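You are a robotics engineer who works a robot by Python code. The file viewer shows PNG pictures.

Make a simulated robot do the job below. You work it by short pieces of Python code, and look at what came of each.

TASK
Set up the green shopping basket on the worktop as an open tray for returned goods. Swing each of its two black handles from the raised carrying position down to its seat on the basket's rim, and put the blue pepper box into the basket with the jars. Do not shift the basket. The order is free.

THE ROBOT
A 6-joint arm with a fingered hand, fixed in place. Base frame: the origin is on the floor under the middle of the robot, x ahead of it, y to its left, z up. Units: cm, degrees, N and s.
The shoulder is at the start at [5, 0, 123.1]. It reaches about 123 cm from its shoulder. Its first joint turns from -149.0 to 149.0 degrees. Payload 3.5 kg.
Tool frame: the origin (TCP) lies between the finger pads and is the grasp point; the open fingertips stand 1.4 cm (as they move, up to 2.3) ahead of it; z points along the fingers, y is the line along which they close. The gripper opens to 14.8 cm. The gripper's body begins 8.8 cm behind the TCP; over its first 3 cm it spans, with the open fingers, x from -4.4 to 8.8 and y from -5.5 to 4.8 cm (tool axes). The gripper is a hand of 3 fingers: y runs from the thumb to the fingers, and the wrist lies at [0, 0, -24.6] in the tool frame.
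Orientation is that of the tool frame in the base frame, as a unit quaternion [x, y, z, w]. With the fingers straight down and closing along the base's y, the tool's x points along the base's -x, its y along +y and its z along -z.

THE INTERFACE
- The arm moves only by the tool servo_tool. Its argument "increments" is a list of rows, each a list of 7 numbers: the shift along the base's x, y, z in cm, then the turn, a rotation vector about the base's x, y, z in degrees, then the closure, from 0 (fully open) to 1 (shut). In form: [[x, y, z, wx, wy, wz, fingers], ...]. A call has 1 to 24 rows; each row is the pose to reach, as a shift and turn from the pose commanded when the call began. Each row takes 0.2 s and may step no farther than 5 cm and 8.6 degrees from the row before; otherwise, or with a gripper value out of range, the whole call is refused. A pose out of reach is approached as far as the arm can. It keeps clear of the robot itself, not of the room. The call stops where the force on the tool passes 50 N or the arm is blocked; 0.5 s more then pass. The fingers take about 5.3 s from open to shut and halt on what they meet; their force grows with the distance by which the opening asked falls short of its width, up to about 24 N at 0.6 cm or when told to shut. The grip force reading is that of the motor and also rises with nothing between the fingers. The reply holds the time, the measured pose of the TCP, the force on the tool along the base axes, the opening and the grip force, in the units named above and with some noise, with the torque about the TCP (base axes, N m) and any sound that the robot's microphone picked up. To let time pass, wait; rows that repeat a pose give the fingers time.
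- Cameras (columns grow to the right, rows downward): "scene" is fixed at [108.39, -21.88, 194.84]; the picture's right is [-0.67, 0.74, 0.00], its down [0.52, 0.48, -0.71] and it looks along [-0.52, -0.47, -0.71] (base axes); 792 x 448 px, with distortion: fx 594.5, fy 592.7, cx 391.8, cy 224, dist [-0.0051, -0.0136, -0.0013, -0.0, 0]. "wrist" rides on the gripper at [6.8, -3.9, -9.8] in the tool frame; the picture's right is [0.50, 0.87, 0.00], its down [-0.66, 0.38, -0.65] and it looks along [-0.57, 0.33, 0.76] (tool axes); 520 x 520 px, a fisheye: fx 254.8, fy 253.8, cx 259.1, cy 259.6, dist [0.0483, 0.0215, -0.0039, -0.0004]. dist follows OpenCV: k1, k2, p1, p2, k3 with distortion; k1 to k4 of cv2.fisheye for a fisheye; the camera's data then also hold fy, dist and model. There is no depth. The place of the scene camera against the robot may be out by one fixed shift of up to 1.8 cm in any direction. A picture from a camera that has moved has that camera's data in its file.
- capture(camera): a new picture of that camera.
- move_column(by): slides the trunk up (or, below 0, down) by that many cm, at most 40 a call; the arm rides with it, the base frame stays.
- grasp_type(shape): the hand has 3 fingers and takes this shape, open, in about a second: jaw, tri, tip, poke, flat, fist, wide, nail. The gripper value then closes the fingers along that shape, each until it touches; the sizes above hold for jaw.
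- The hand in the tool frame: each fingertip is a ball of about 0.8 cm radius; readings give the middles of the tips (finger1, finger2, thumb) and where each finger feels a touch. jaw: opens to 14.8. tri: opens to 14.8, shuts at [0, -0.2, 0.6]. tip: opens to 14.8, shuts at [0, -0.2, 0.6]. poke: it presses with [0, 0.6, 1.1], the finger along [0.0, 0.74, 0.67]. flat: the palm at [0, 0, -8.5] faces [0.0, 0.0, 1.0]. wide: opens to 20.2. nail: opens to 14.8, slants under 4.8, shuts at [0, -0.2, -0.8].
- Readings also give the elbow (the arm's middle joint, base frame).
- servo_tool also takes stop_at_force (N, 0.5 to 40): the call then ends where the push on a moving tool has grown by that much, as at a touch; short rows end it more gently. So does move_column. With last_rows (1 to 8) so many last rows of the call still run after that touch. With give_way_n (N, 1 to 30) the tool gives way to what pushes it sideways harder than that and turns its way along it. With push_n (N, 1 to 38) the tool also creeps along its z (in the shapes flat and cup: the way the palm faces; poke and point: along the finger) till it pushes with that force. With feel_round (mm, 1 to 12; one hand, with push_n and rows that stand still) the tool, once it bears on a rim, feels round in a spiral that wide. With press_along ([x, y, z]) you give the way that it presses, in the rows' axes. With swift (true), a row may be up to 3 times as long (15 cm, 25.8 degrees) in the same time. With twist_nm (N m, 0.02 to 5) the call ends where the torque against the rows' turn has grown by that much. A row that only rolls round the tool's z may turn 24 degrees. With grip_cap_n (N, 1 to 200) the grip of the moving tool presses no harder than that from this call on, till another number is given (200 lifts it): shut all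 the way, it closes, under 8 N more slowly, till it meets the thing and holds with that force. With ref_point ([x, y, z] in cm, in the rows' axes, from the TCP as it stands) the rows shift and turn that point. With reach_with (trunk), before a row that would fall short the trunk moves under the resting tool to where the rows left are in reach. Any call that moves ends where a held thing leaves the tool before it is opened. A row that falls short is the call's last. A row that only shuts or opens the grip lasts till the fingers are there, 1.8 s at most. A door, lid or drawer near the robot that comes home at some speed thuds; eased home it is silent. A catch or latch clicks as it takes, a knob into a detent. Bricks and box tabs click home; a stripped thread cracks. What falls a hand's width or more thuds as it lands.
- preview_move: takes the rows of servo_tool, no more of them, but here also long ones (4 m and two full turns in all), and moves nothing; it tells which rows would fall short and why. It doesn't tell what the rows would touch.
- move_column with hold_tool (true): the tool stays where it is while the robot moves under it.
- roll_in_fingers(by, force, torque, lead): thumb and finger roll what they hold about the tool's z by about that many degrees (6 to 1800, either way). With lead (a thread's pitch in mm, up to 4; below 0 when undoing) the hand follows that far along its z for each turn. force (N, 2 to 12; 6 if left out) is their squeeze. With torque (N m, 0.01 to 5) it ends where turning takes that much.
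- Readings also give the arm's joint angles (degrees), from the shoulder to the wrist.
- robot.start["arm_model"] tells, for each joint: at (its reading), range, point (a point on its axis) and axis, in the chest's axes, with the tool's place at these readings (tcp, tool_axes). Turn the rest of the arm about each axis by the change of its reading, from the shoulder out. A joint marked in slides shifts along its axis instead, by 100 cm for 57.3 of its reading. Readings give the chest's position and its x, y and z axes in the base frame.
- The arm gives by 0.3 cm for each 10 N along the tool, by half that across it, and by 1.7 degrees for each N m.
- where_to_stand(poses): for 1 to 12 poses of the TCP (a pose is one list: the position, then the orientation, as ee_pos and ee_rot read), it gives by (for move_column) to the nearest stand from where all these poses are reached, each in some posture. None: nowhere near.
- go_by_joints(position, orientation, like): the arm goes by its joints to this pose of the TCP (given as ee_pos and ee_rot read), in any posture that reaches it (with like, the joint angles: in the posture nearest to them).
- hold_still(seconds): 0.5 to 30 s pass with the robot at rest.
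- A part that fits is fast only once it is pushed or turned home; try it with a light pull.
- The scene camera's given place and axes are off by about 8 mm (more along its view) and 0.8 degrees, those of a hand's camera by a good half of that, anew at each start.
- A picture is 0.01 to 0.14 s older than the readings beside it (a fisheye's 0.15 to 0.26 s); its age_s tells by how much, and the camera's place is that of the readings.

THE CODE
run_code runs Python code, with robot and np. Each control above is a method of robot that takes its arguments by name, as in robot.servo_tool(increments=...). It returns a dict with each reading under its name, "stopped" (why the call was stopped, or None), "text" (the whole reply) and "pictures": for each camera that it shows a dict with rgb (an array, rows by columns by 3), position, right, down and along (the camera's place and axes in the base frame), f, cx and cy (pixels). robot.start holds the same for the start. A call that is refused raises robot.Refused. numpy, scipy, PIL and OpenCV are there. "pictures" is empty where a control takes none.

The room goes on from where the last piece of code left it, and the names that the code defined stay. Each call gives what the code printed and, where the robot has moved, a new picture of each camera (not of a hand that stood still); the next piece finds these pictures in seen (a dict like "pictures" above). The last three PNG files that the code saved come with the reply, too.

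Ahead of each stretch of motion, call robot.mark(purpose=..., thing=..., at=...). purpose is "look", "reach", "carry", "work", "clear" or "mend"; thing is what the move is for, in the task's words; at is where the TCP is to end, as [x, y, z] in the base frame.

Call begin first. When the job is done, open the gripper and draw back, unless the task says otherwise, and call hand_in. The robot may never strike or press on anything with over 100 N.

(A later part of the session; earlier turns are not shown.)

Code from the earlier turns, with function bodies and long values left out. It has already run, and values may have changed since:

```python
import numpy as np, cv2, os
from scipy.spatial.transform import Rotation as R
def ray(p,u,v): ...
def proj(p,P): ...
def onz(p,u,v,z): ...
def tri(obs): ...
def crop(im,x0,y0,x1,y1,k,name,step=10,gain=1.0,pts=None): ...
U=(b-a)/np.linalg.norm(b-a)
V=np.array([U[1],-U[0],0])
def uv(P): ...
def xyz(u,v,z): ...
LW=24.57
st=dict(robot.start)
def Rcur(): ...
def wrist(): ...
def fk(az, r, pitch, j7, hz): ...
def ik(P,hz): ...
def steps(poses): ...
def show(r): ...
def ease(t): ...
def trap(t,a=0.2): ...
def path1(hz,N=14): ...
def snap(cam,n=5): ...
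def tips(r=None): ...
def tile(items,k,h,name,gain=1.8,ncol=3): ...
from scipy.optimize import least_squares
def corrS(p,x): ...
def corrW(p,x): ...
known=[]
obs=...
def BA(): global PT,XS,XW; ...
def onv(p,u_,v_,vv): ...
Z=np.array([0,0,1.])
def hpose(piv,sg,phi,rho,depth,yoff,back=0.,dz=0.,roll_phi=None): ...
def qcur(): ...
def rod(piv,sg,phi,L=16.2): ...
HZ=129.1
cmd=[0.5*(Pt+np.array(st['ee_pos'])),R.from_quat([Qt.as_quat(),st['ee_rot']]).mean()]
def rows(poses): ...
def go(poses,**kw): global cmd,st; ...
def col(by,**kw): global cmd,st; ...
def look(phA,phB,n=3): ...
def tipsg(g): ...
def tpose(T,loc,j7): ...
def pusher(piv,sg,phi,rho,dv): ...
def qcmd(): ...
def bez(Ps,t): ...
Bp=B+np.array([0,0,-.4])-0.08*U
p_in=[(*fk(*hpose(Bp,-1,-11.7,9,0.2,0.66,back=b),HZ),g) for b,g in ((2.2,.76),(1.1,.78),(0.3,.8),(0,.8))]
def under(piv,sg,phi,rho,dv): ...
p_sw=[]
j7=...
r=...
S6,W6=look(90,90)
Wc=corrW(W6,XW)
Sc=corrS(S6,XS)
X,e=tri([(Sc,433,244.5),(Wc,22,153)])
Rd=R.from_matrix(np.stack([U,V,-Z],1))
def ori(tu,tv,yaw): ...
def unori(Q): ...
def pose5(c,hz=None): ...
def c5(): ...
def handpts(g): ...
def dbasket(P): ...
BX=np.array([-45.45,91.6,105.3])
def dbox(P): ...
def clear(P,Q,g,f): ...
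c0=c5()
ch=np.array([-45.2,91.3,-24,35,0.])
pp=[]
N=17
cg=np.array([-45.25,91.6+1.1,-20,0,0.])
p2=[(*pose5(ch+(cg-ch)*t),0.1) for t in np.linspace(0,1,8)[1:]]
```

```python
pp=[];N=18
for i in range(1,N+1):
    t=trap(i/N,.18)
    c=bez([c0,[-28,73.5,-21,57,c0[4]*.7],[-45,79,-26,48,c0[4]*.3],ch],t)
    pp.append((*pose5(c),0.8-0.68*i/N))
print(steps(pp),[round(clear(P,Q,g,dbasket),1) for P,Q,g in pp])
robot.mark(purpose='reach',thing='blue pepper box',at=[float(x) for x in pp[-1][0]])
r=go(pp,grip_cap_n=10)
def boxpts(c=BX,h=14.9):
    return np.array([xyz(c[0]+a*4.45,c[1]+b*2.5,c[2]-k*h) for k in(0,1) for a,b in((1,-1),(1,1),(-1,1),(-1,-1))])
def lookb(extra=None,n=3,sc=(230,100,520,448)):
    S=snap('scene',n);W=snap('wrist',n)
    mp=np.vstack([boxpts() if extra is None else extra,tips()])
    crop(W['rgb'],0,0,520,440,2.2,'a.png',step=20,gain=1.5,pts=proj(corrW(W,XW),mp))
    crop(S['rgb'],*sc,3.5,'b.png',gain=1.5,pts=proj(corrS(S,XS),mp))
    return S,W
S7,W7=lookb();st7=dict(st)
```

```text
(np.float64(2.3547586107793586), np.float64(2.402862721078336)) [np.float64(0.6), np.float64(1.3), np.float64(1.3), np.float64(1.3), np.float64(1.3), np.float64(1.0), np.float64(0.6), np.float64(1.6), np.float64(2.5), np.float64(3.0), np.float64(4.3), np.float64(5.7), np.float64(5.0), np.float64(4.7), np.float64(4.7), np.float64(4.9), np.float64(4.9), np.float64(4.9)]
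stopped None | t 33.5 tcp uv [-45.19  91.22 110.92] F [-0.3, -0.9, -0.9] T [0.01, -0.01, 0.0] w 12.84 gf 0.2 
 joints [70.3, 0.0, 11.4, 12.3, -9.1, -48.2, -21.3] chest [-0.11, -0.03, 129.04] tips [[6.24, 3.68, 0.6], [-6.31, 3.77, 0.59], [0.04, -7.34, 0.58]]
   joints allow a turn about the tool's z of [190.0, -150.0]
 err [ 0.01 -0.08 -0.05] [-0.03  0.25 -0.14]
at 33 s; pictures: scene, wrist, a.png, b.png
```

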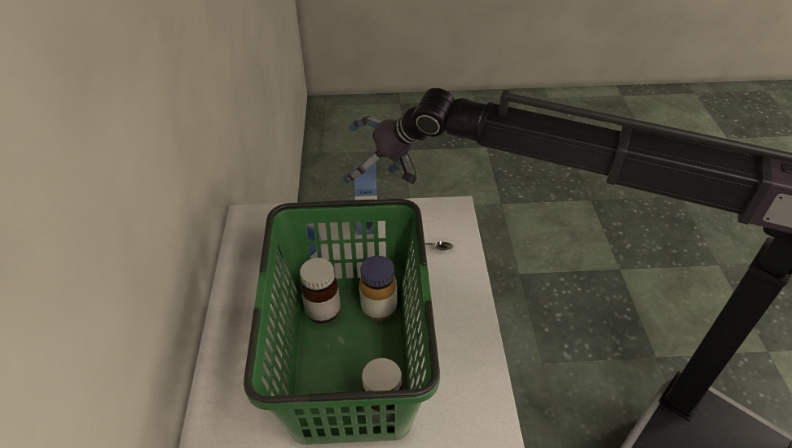

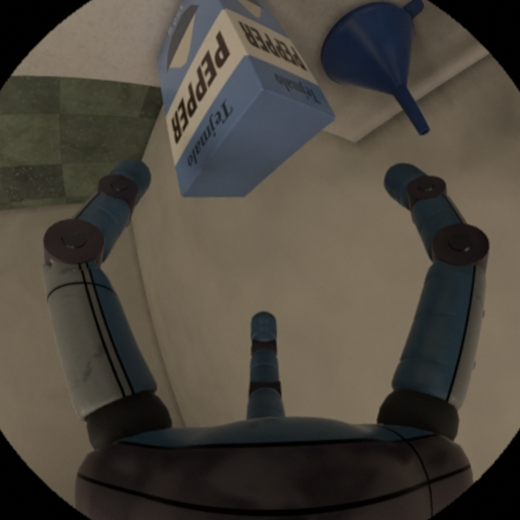

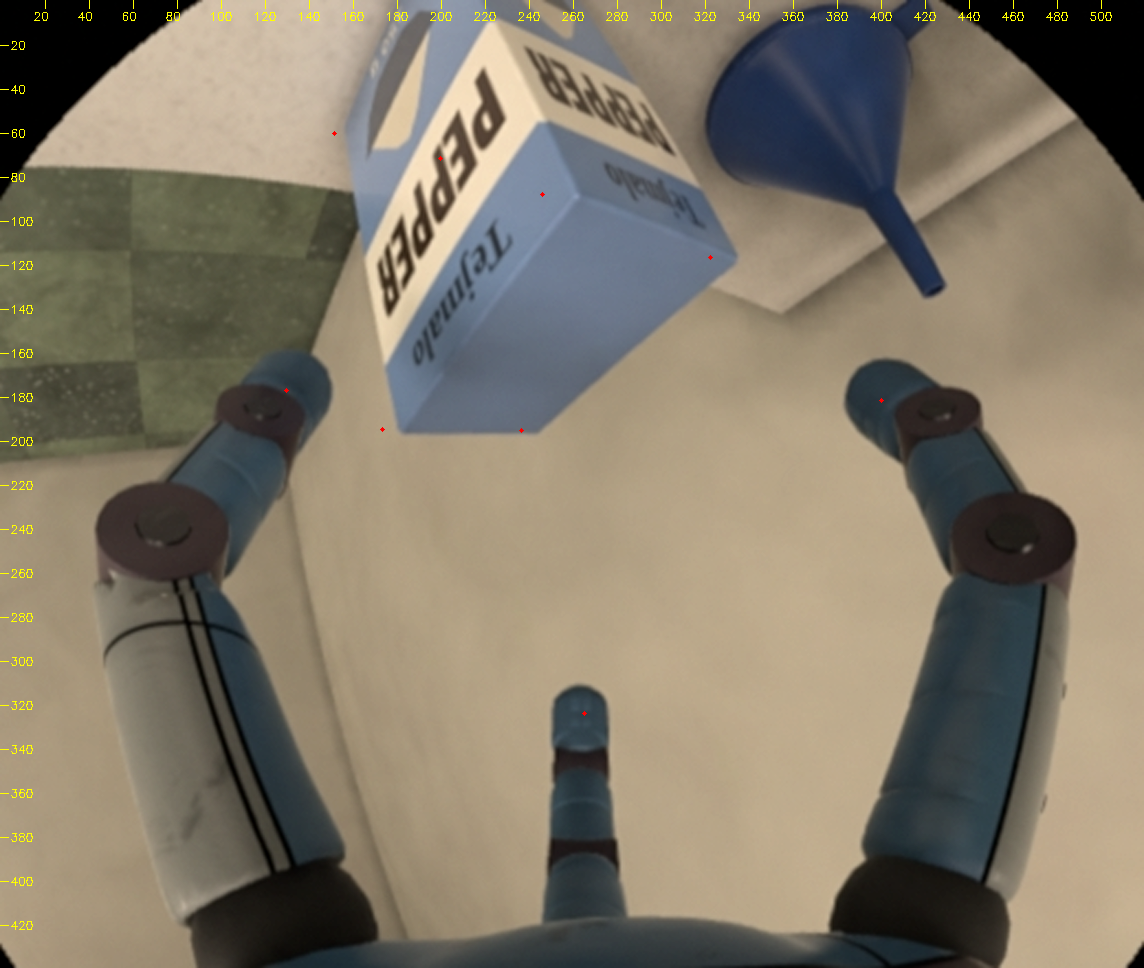

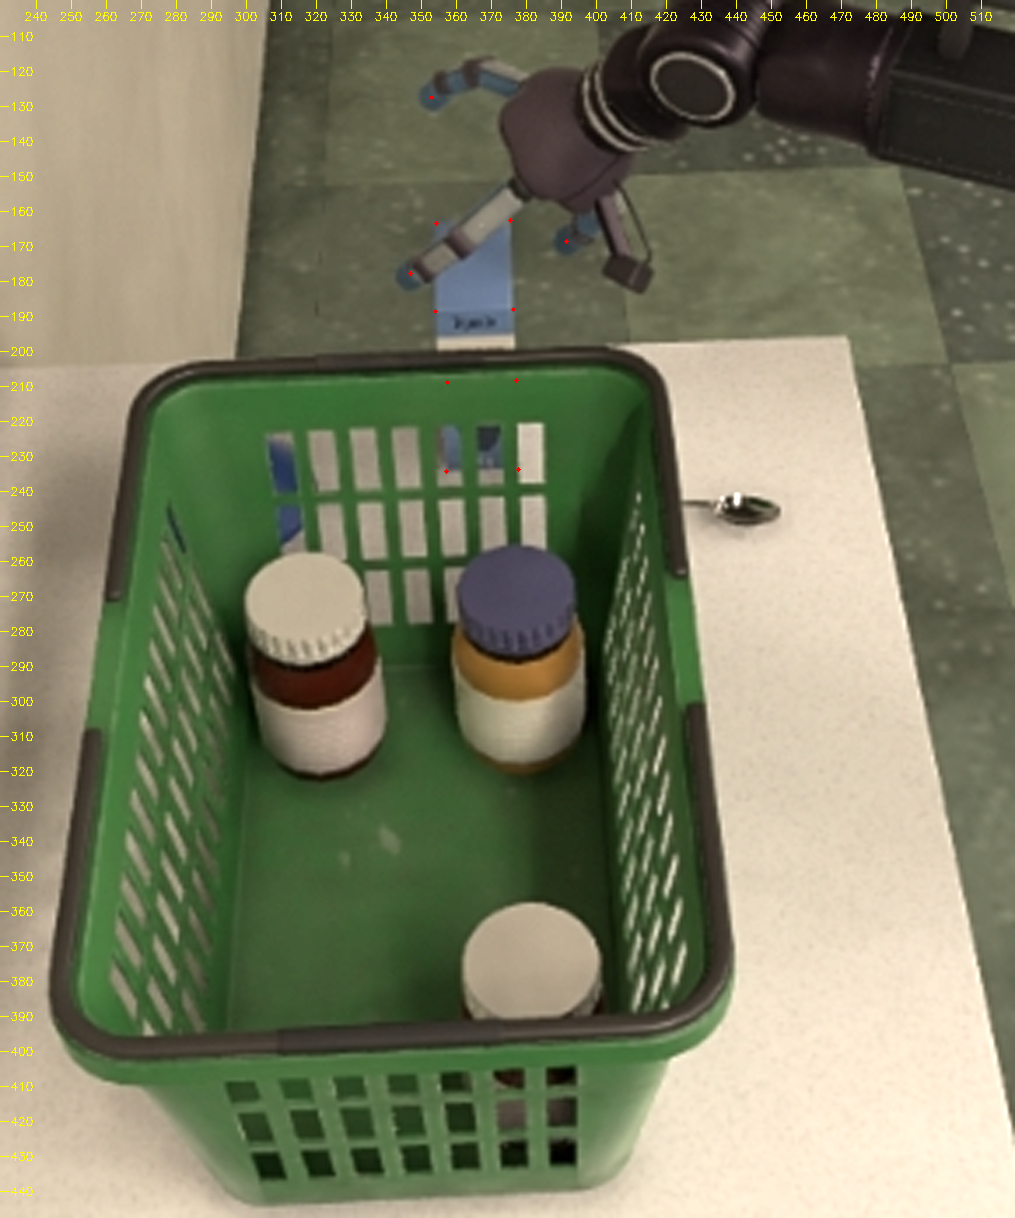

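```python
for n,a,b in (('t0',(376.2,188),(262,88.5)),('t1',(354.2,188.5),(334.3,117)),('t2',(353.7,163.1),(244.7,196.2)),('t3',(375.3,162.3),(181.3,196.2))):
    obs[n]=[('s',S6,a),('w',W7,b)]
obs['b1']=[('s',S6,(356.8,233.7)),('w',W6,(135,149))]
obs['b3']=[('w',W6,(100.3,191)),('w',W7,(157,60))]
obs['l0']=[('w',W6,(151.5,215.5)),('w',W7,(245,54)),('s',S6,(376.4,195.1))]
for P,q in zip(tips(st7),[(346.7,178.7),(353,127.3),(391.7,168.7)]):known.append(('s',S7,P,q,.7))
for P,q in zip(tips(st7),[(402,181),(263.3,323.3),(132,177)]):known.append(('w',W7,P,q,2.))
BA()
T4=np.array([uv(PT[n]) for n in('t0','t1','t2','t3')]);print(T4.mean(0))
```

```text
S [ 0.42 -0.19  0.02 -0.04 -0.64  0.21] W [-0.54  0.22  0.15  0.1   0.35 -0.25]
res [ 0.6 -1.2  0.1 -1.   1.  -0.6 -4.6  2.1 -0.3 -0.7  0.6  1.5 -0.2 -1.9
  1.6 -0.   0.2  0.9  0.8 -0.9  0.4  0.5  0.1  0.1 -0.5  0.  -0.8  0.5
  0.8 -1.8  0.6  0.1  0.  -0.4 -0.7  0.4  0.9  0.  -1.  -0.2 -0.4  0.2
 -0.9 -0.3  0.5  0.2 -0.3  0.5 -1.9 -0.4  0.8  0.2 -0.  -0.3  0.2 -0.2
  0.1  0.1 -0.   0.1 -0.2 -0.2  0.   0.2 -0.3 -0.8 -0.  -0.1  0.   0.1
 -0.   0.  -0.1  0.3 -0.   0.1 -0.2  0.5 -0.1  0.1 -0.   0.8  0.   0.5
  0.3 -0.2 -0.2  0.   2.1  0.2 -0.5 -0.2 -0.7  0.6]
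An [ -2.06  80.88 114.83] [0.11 0.09 0.06]
Bn [ -9.88  81.01 114.82] [0.08 0.12 0.06]
Af [ -1.88 109.7  114.66] [0.17 0.2  0.15]
Bf [ -9.6  109.76 114.71] [0.15 0.21 0.15]
t0 [-40.45  89.23 105.89] [0.05 0.21 0.21]
t1 [-40.43  94.1  105.77] [0.08 0.18 0.13]
t2 [-49.3   94.32 105.74] [0.07 0.3  0.16]
t3 [-49.2   89.28 105.85] [0.16 0.39 0.23]
b1 [-40.96  94.31  90.35] [0.17 0.4  0.37]
b3 [-50.13  89.72  89.92] [0.12 0.23 0.33]
l0 [-40.56  89.31 103.32] [0.05 0.13 0.15]
[-44.84  91.73 105.81]
at 33 s; pictures: none, as the robot has not moved
```

```python
BX=np.array([-44.85,91.73,105.8])
cg=np.array([-44.65,92.83,-20,0,-0.8])
N=8;p2=[]
for i in range(1,N+1):
    t=trap(i/N,.25);c=ch+(cg-ch)*t;c[1]=ch[1]+(cg[1]-ch[1])*(1-(1-t)**2)
    p2.append((*pose5(c),0.12+0.16*t**2))
print(steps(p2),[round(clear(P,Q,g,dbox),1) for P,Q,g in p2])
robot.mark(purpose='reach',thing='blue pepper box',at=[float(x) for x in p2[-1][0]-3*Z])
r=go(p2)
r=col(-3.0,stop_at_force=4);HZ-=3.0
S8,W8=lookb();st8=dict(st);print([uv(t) for t in tips()])
```

```text
(np.float64(1.2473957429995055), np.float64(5.821113878421006)) [np.float64(2.7), np.float64(2.4), np.float64(1.7), np.float64(1.5), np.float64(1.4), np.float64(1.2), np.float64(1.0), np.float64(0.9)]
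stopped None | t 35.7 tcp uv [-44.68  92.67 105.91] F [-0.6, 0.0, -0.1] T [0.02, -0.02, -0.02] w 10.58 gf 0.0 
 joints [66.9, 0.0, 15.7, 15.9, -18.8, -82.3, -19.3] chest [-0.1, 0.09, 129.12] tips [[5.22, 3.04, 0.55], [-5.19, 3.06, 0.62], [-0.02, -6.11, 0.59]]
   joints allow a turn about the tool's z of [0.0, 0.0]
 err [-0.03 -0.16 -0.1 ] [-0.58 -0.14  0.11]
stopped None | t 38.0 tcp uv [-44.71  92.62 103.05] F [0.2, 0.3, 0.4] T [0.03, 0.0, -0.02] w 10.58 gf 0.0 
 joints [66.9, 0.0, 15.7, 15.9, -18.8, -82.3, -19.3] chest [0.01, 0.07, 126.0] tips [[5.34, 2.99, 0.56], [-5.31, 3.14, 0.56], [-0.02, -6.11, 0.59]]
[array([-39.93,  95.7 , 100.71]), array([-49.91,  95.68, 104.41]), array([-44.86,  86.52, 102.42])]
at 38 s; pictures: scene, wrist, a.png, b.png
```

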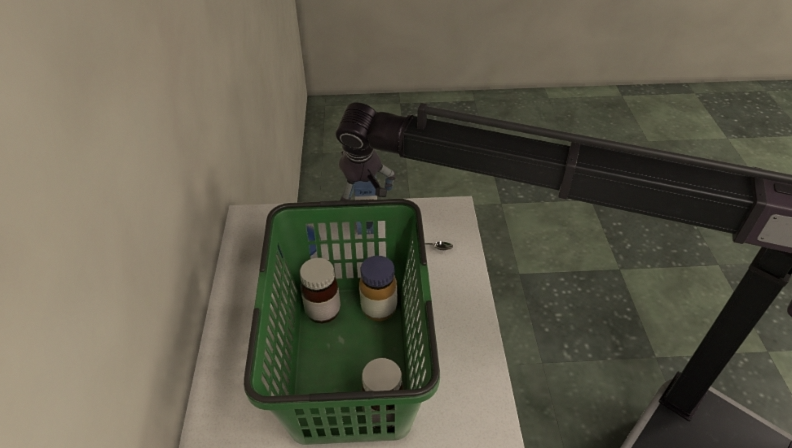

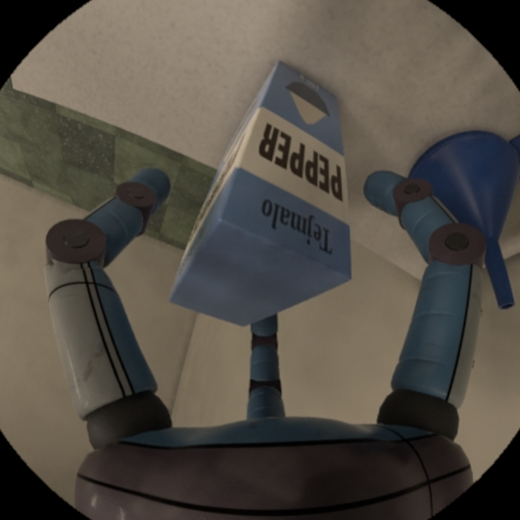

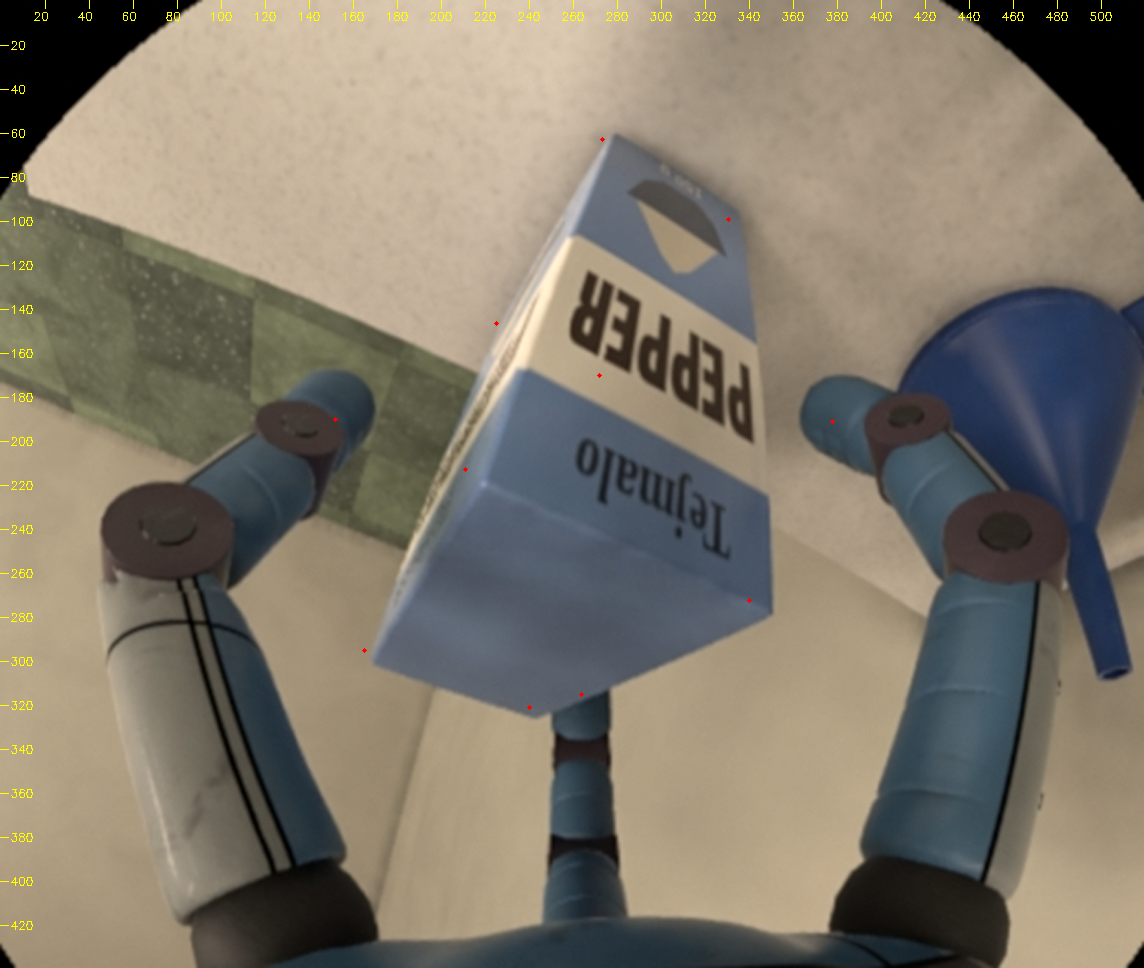

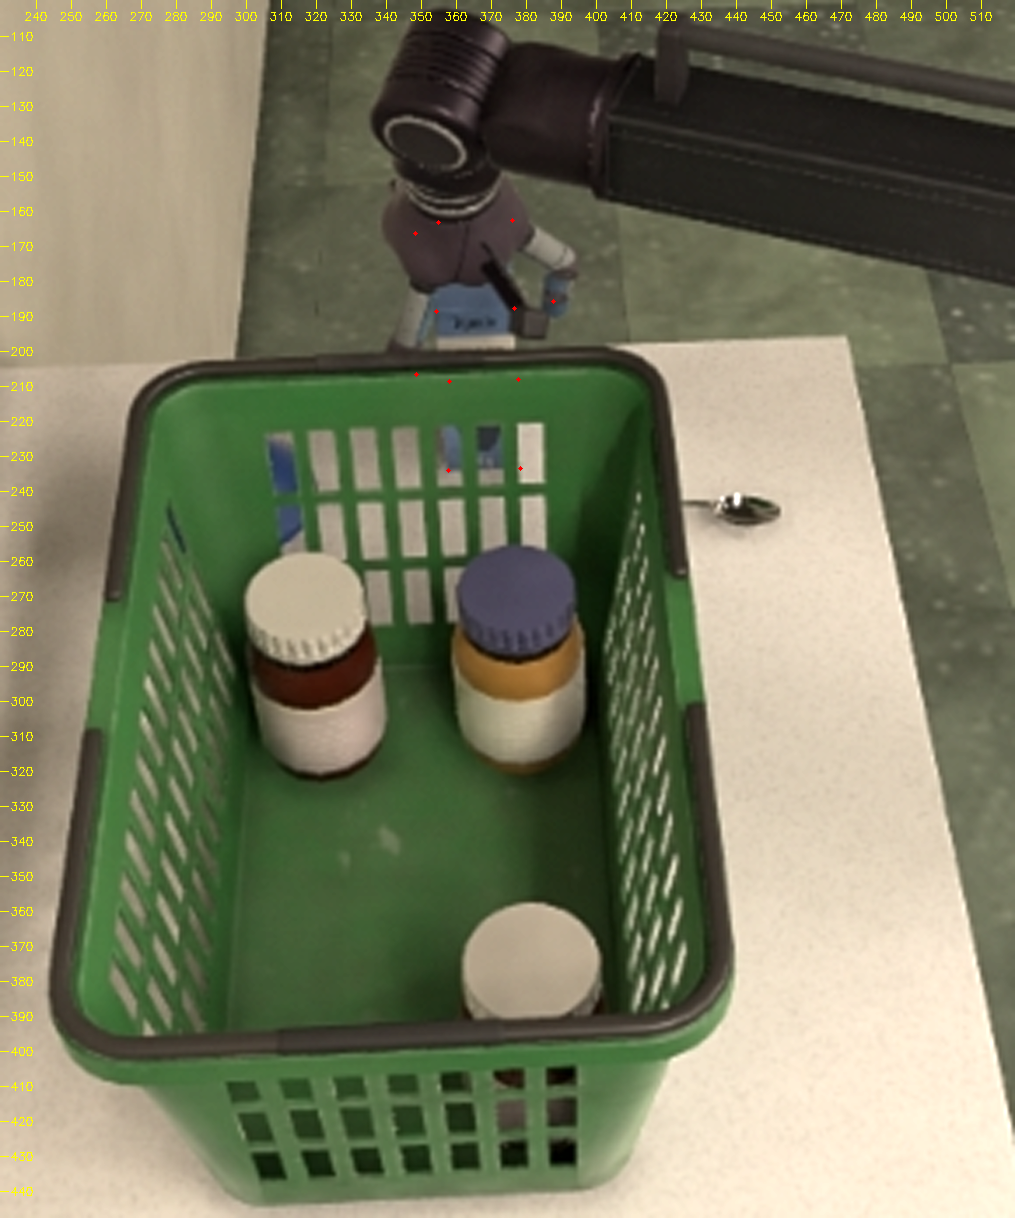

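```python
def fitbox(W,px,x0):
    Wc=corrW(W,XW)
    def pts(x):
        Rb=R.from_rotvec(x[3:6],degrees=True)
        return np.array([xyz(*x[:3])+Rb.apply(a*x[6]/2*U+b*4.95/2*V-k*x[7]*Z) for k in(0,1) for a,b in((1,-1),(1,1),(-1,1),(-1,-1))])
    f=lambda x:np.concatenate([(proj(Wc,pts(x))[list(px)]-np.array(list(px.values()))).ravel(),[(x[6]-8.8)/.2,(x[7]-15)/.4]])
    o=least_squares(f,np.array(x0,float));print(o.x,o.fun.round(1));return o.x,pts(o.x)
xb,bp=fitbox(W8,{0:(219.5,219),1:(351,278),2:(244,325.5),3:(169,301),4:(279,60),5:(337,97.5)},[*BX,0,0,0,8.8,15])
print(uv(st['ee_pos']),unori(Rcur()))
```

```text
[-45.16  91.84 105.61   0.25  -0.25   0.4    9.04  14.99] [-0.1 -0.2  0.3  0.7  0.5 -0.  -0.1 -0.7  0.   0.4 -0.6 -0.2  1.2 -0. ]
[-44.71  92.62 103.05] [-20.3    0.53  -0.78]
at 38 s; pictures: none, as the robot has not moved
```

```python
cg2=cg+np.array([-0.15,0.22,-0.4,1.1,0.4])
p3=[(*pose5(cg+(cg2-cg)*t),g) for t,g in ((.5,.32),(1,.36),(1,.42),(1,.5),(1,.62),(1,.75))]
print(robot.preview_move(increments=rows(p3))['text'].split('\n')[0])
robot.mark(purpose='reach',thing='blue pepper box',at=[float(x) for x in p3[-1][0]])
r=go(p3,grip_cap_n=10);print(r['text'])
S9,W9=lookb(bp);st9=dict(st);print([uv(t) for t in tips()])
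```

```text
every row is in reach
stopped None | t 41.8 tcp uv [-44.63  92.85 103.16] F [-0.3, -0.3, -0.1] T [-0.02, 0.03, 0.0] w 4.94 gf 10.3 
 joints [67.0, 0.0, 15.6, 15.9, -18.5, -81.4, -19.6] chest [0.02, 0.06, 126.0] tips [[2.24, 1.48, 0.38], [-2.4, 1.67, 0.51], [-0.02, -3.36, 0.58]]
   mean force [-0.06, -0.09, 0.1]
   joints allow a turn about the tool's z of [190.0, -150.0]
 err [ 0.17 -0.2   0.08] [-0.18 -0.34  0.06]
time_s: 41.8
ee_pos: [38.11, -97.55, 103.16]
ee_rot: [0.913, 0.369, -0.158, 0.079]
ft_force: [-0.3, -0.3, -0.1]
mean force: [-0.06, -0.09, 0.1]
torque: [-0.02, 0.03, 0.0]
gripper_width: 4.94
gripper_force: 10.3
shape: jaw
fingertips: [[2.24, 1.48, 0.38], [-2.4, 1.67, 0.51], [-0.02, -3.36, 0.58]]
joint angles: [67.0, 0.0, 15.6, 15.9, -18.5, -81.4, -19.6]
elbow: [39.89, -82.06, 126.12]
joints allow a turn about the tool's z of: [190.0, -150.0]
trunk travel left (down, up): [-77.6, 19.4]
chest position: [0.02, 0.06, 126.0]
chest axes: [[1.0, 0.0, 0.0], [0.0, 1.0, 0.0002], [0.0, -0.0002, 1.0]]
[array([-42.67,  94.36, 102.07]), array([-47.06,  94.5 , 103.56]), array([-44.84,  89.5 , 102.53])]
at 42 s; pictures: scene, wrist, a.png, b.png
```

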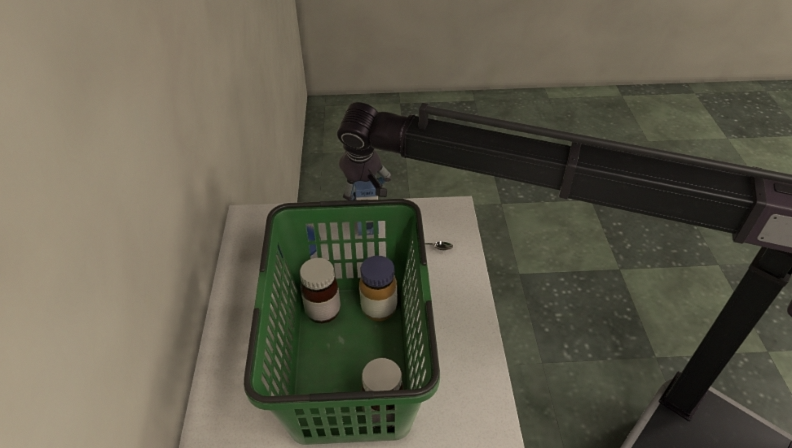

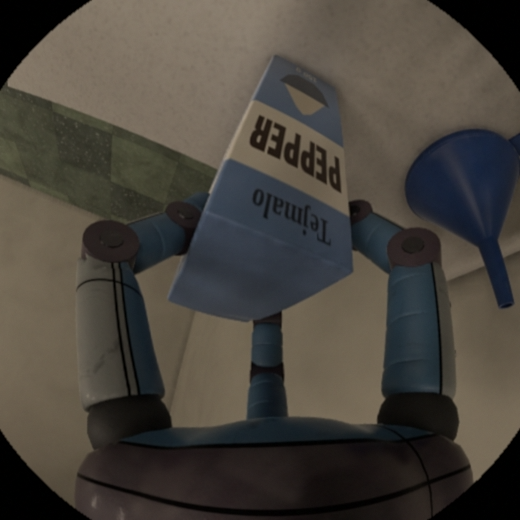

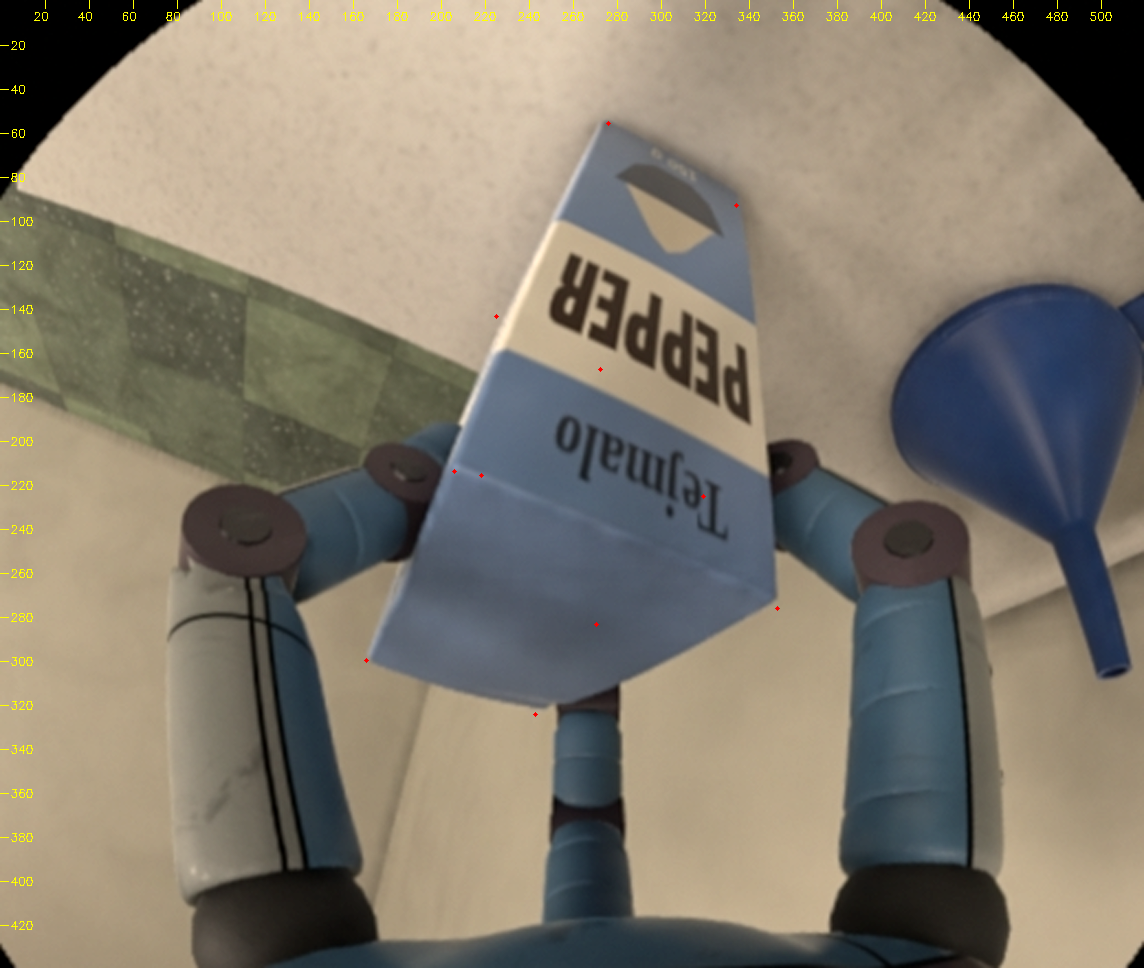

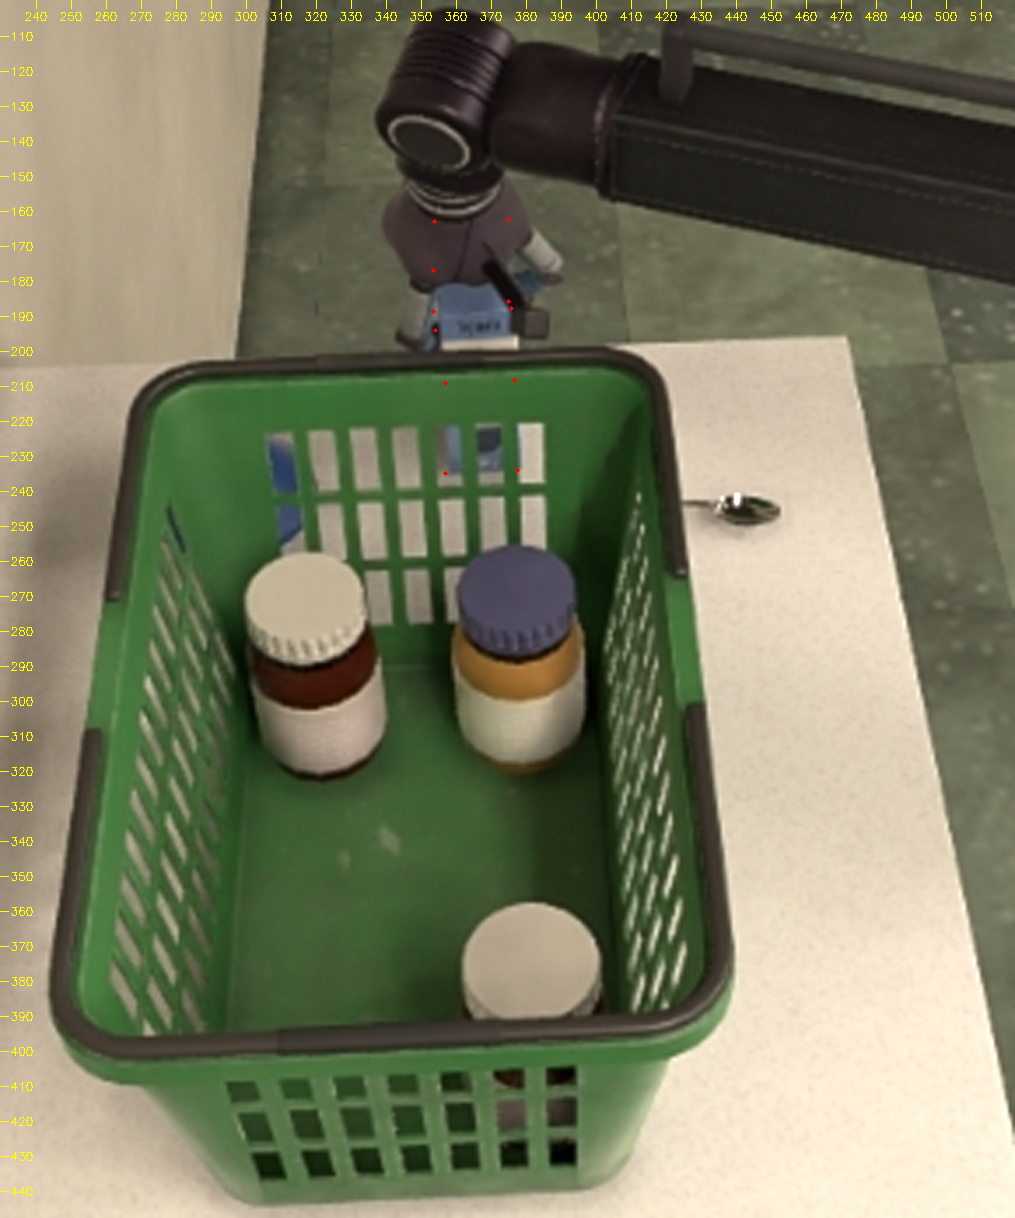

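```python
robot.mark(purpose='reach',thing='blue pepper box',at=[float(x) for x in cmd[0]])
r=go([(cmd[0],cmd[1],.75)],grip_cap_n=5)
S9,W9=lookb(bp);st9=dict(st);print([uv(t) for t in tips()])
```

```text
stopped None | t 42.7 tcp uv [-44.63  92.85 103.19] F [0.4, 0.9, 0.3] T [0.02, 0.02, 0.0] w 4.75 gf 5.7 
 joints [67.0, 0.0, 15.6, 15.9, -18.5, -81.2, -19.5] chest [0.01, 0.08, 126.01] tips [[2.18, 1.5, 0.54], [-2.4, 1.67, 0.51], [-0.02, -3.36, 0.58]]
   mean force [-0.18, -0.37, 0.31]
   joints allow a turn about the tool's z of [190.0, -150.0]
 err [ 0.17 -0.2   0.11] [-0.38 -0.4   0.24]
[array([-42.77,  94.39, 101.97]), array([-47.05,  94.51, 103.6 ]), array([-44.85,  89.51, 102.55])]
at 43 s; pictures: scene, wrist, a.png, b.png
```

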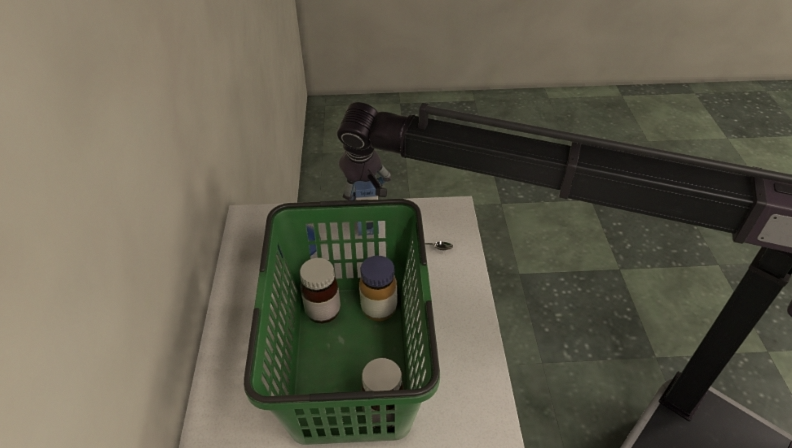

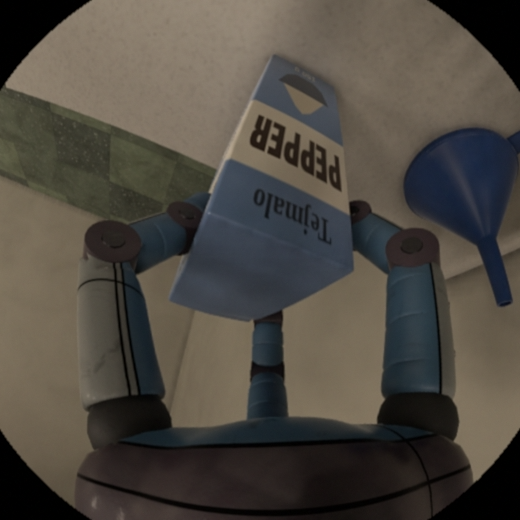

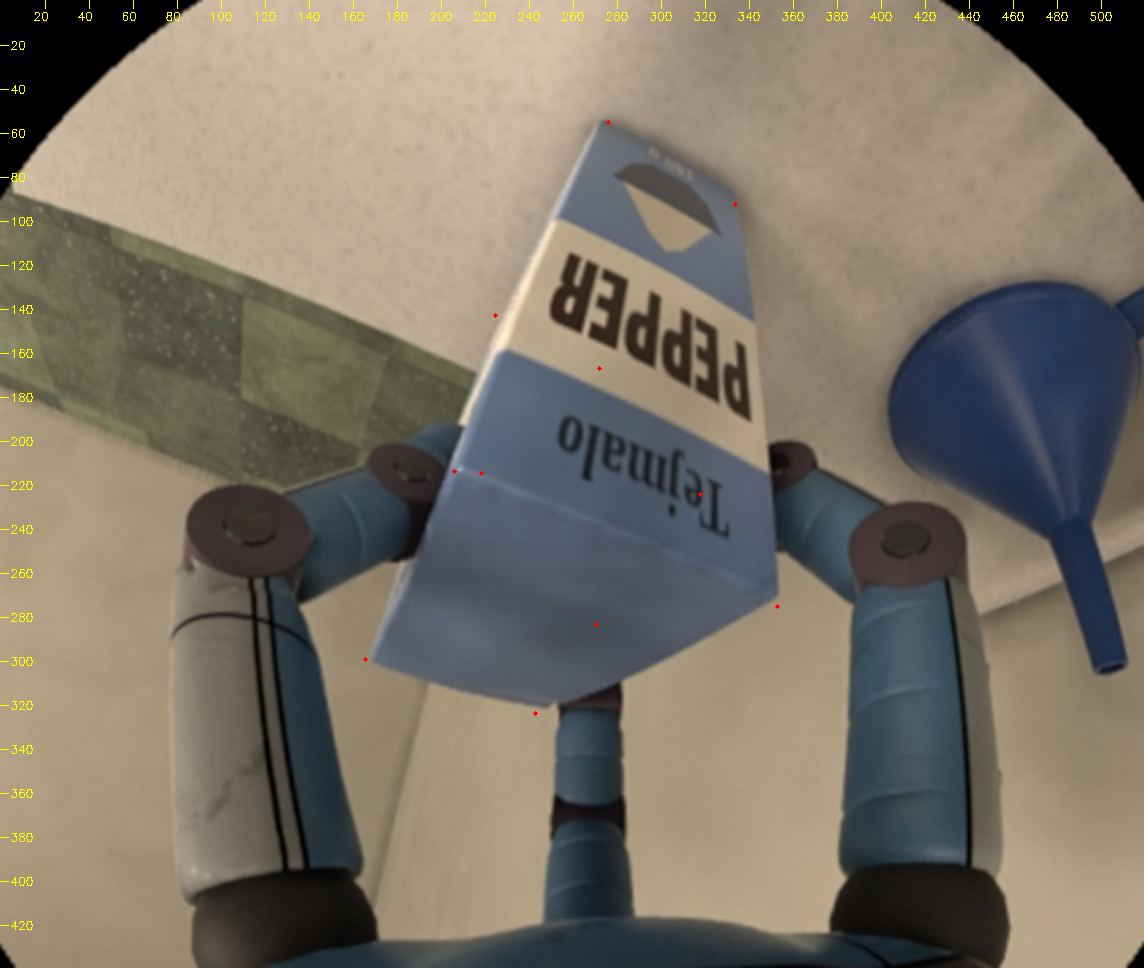

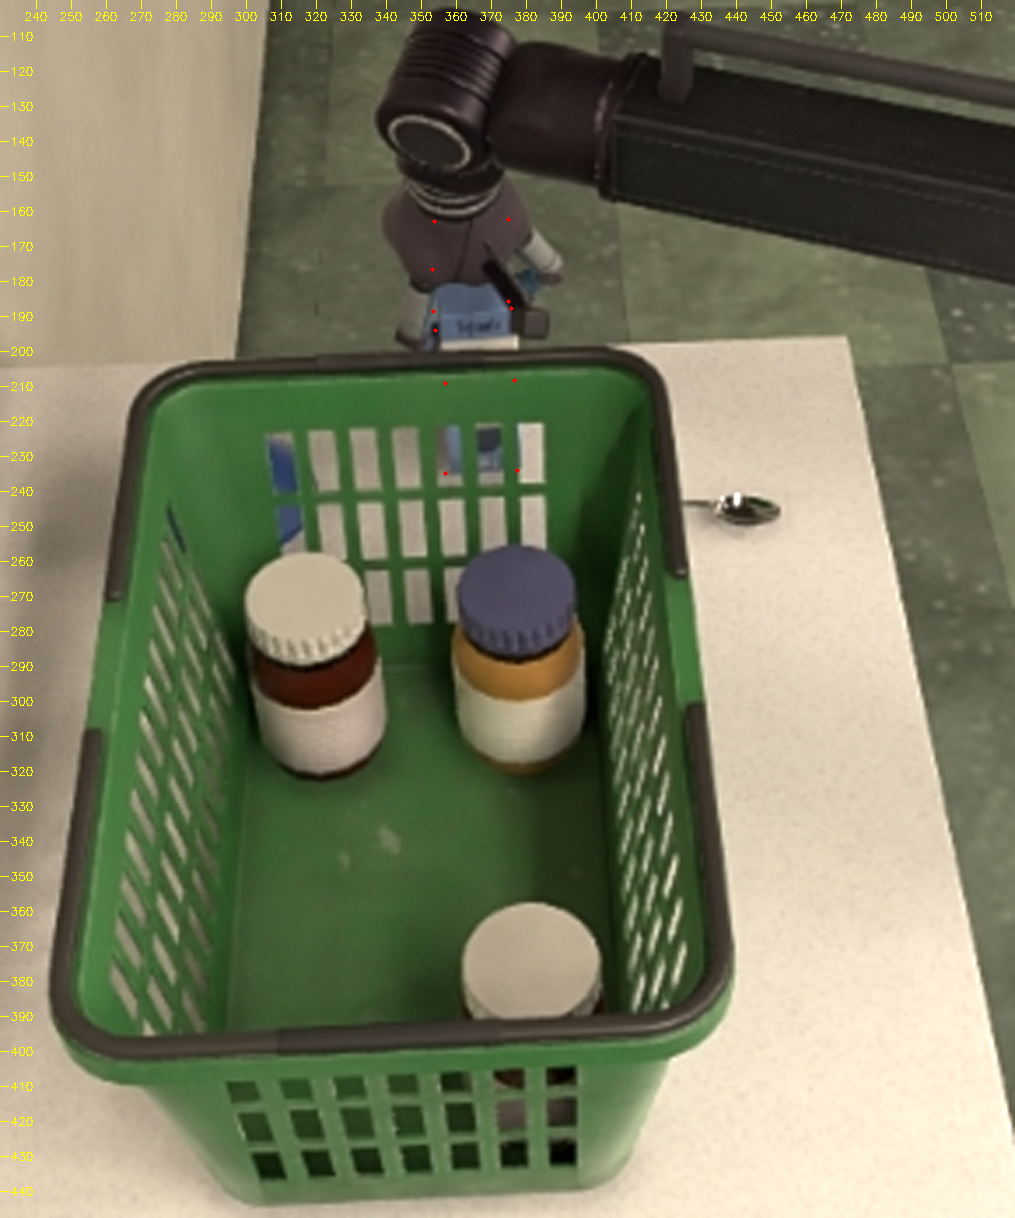

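```python
Pg,Qg=cmd[0].copy(),cmd[1]
robot.mark(purpose='carry',thing='blue pepper box',at=[float(x) for x in cmd[0]+19.1*Z])
r=col(19.1);HZ+=19.1
S10,W10=lookb(bp+19.1*Z,sc=(230,20,520,330));st10=dict(st);print([uv(t) for t in tips()])
```

```text
stopped None | t 45.2 tcp uv [-44.72  92.76 122.3 ] F [0.0, -1.0, -1.5] T [-0.02, -0.03, 0.0] w 4.72 gf 5.0 
 joints [67.0, 0.0, 15.6, 15.8, -18.5, -81.2, -19.5] chest [-0.11, -0.06, 145.24] tips [[2.18, 1.5, 0.54], [-2.43, 1.7, 0.61], [-0.02, -3.36, 0.58]]
[array([-42.86,  94.3 , 121.09]), array([-47.21,  94.45, 122.62]), array([-44.94,  89.42, 121.66])]
at 45 s; pictures: scene, wrist, a.png, b.png
```

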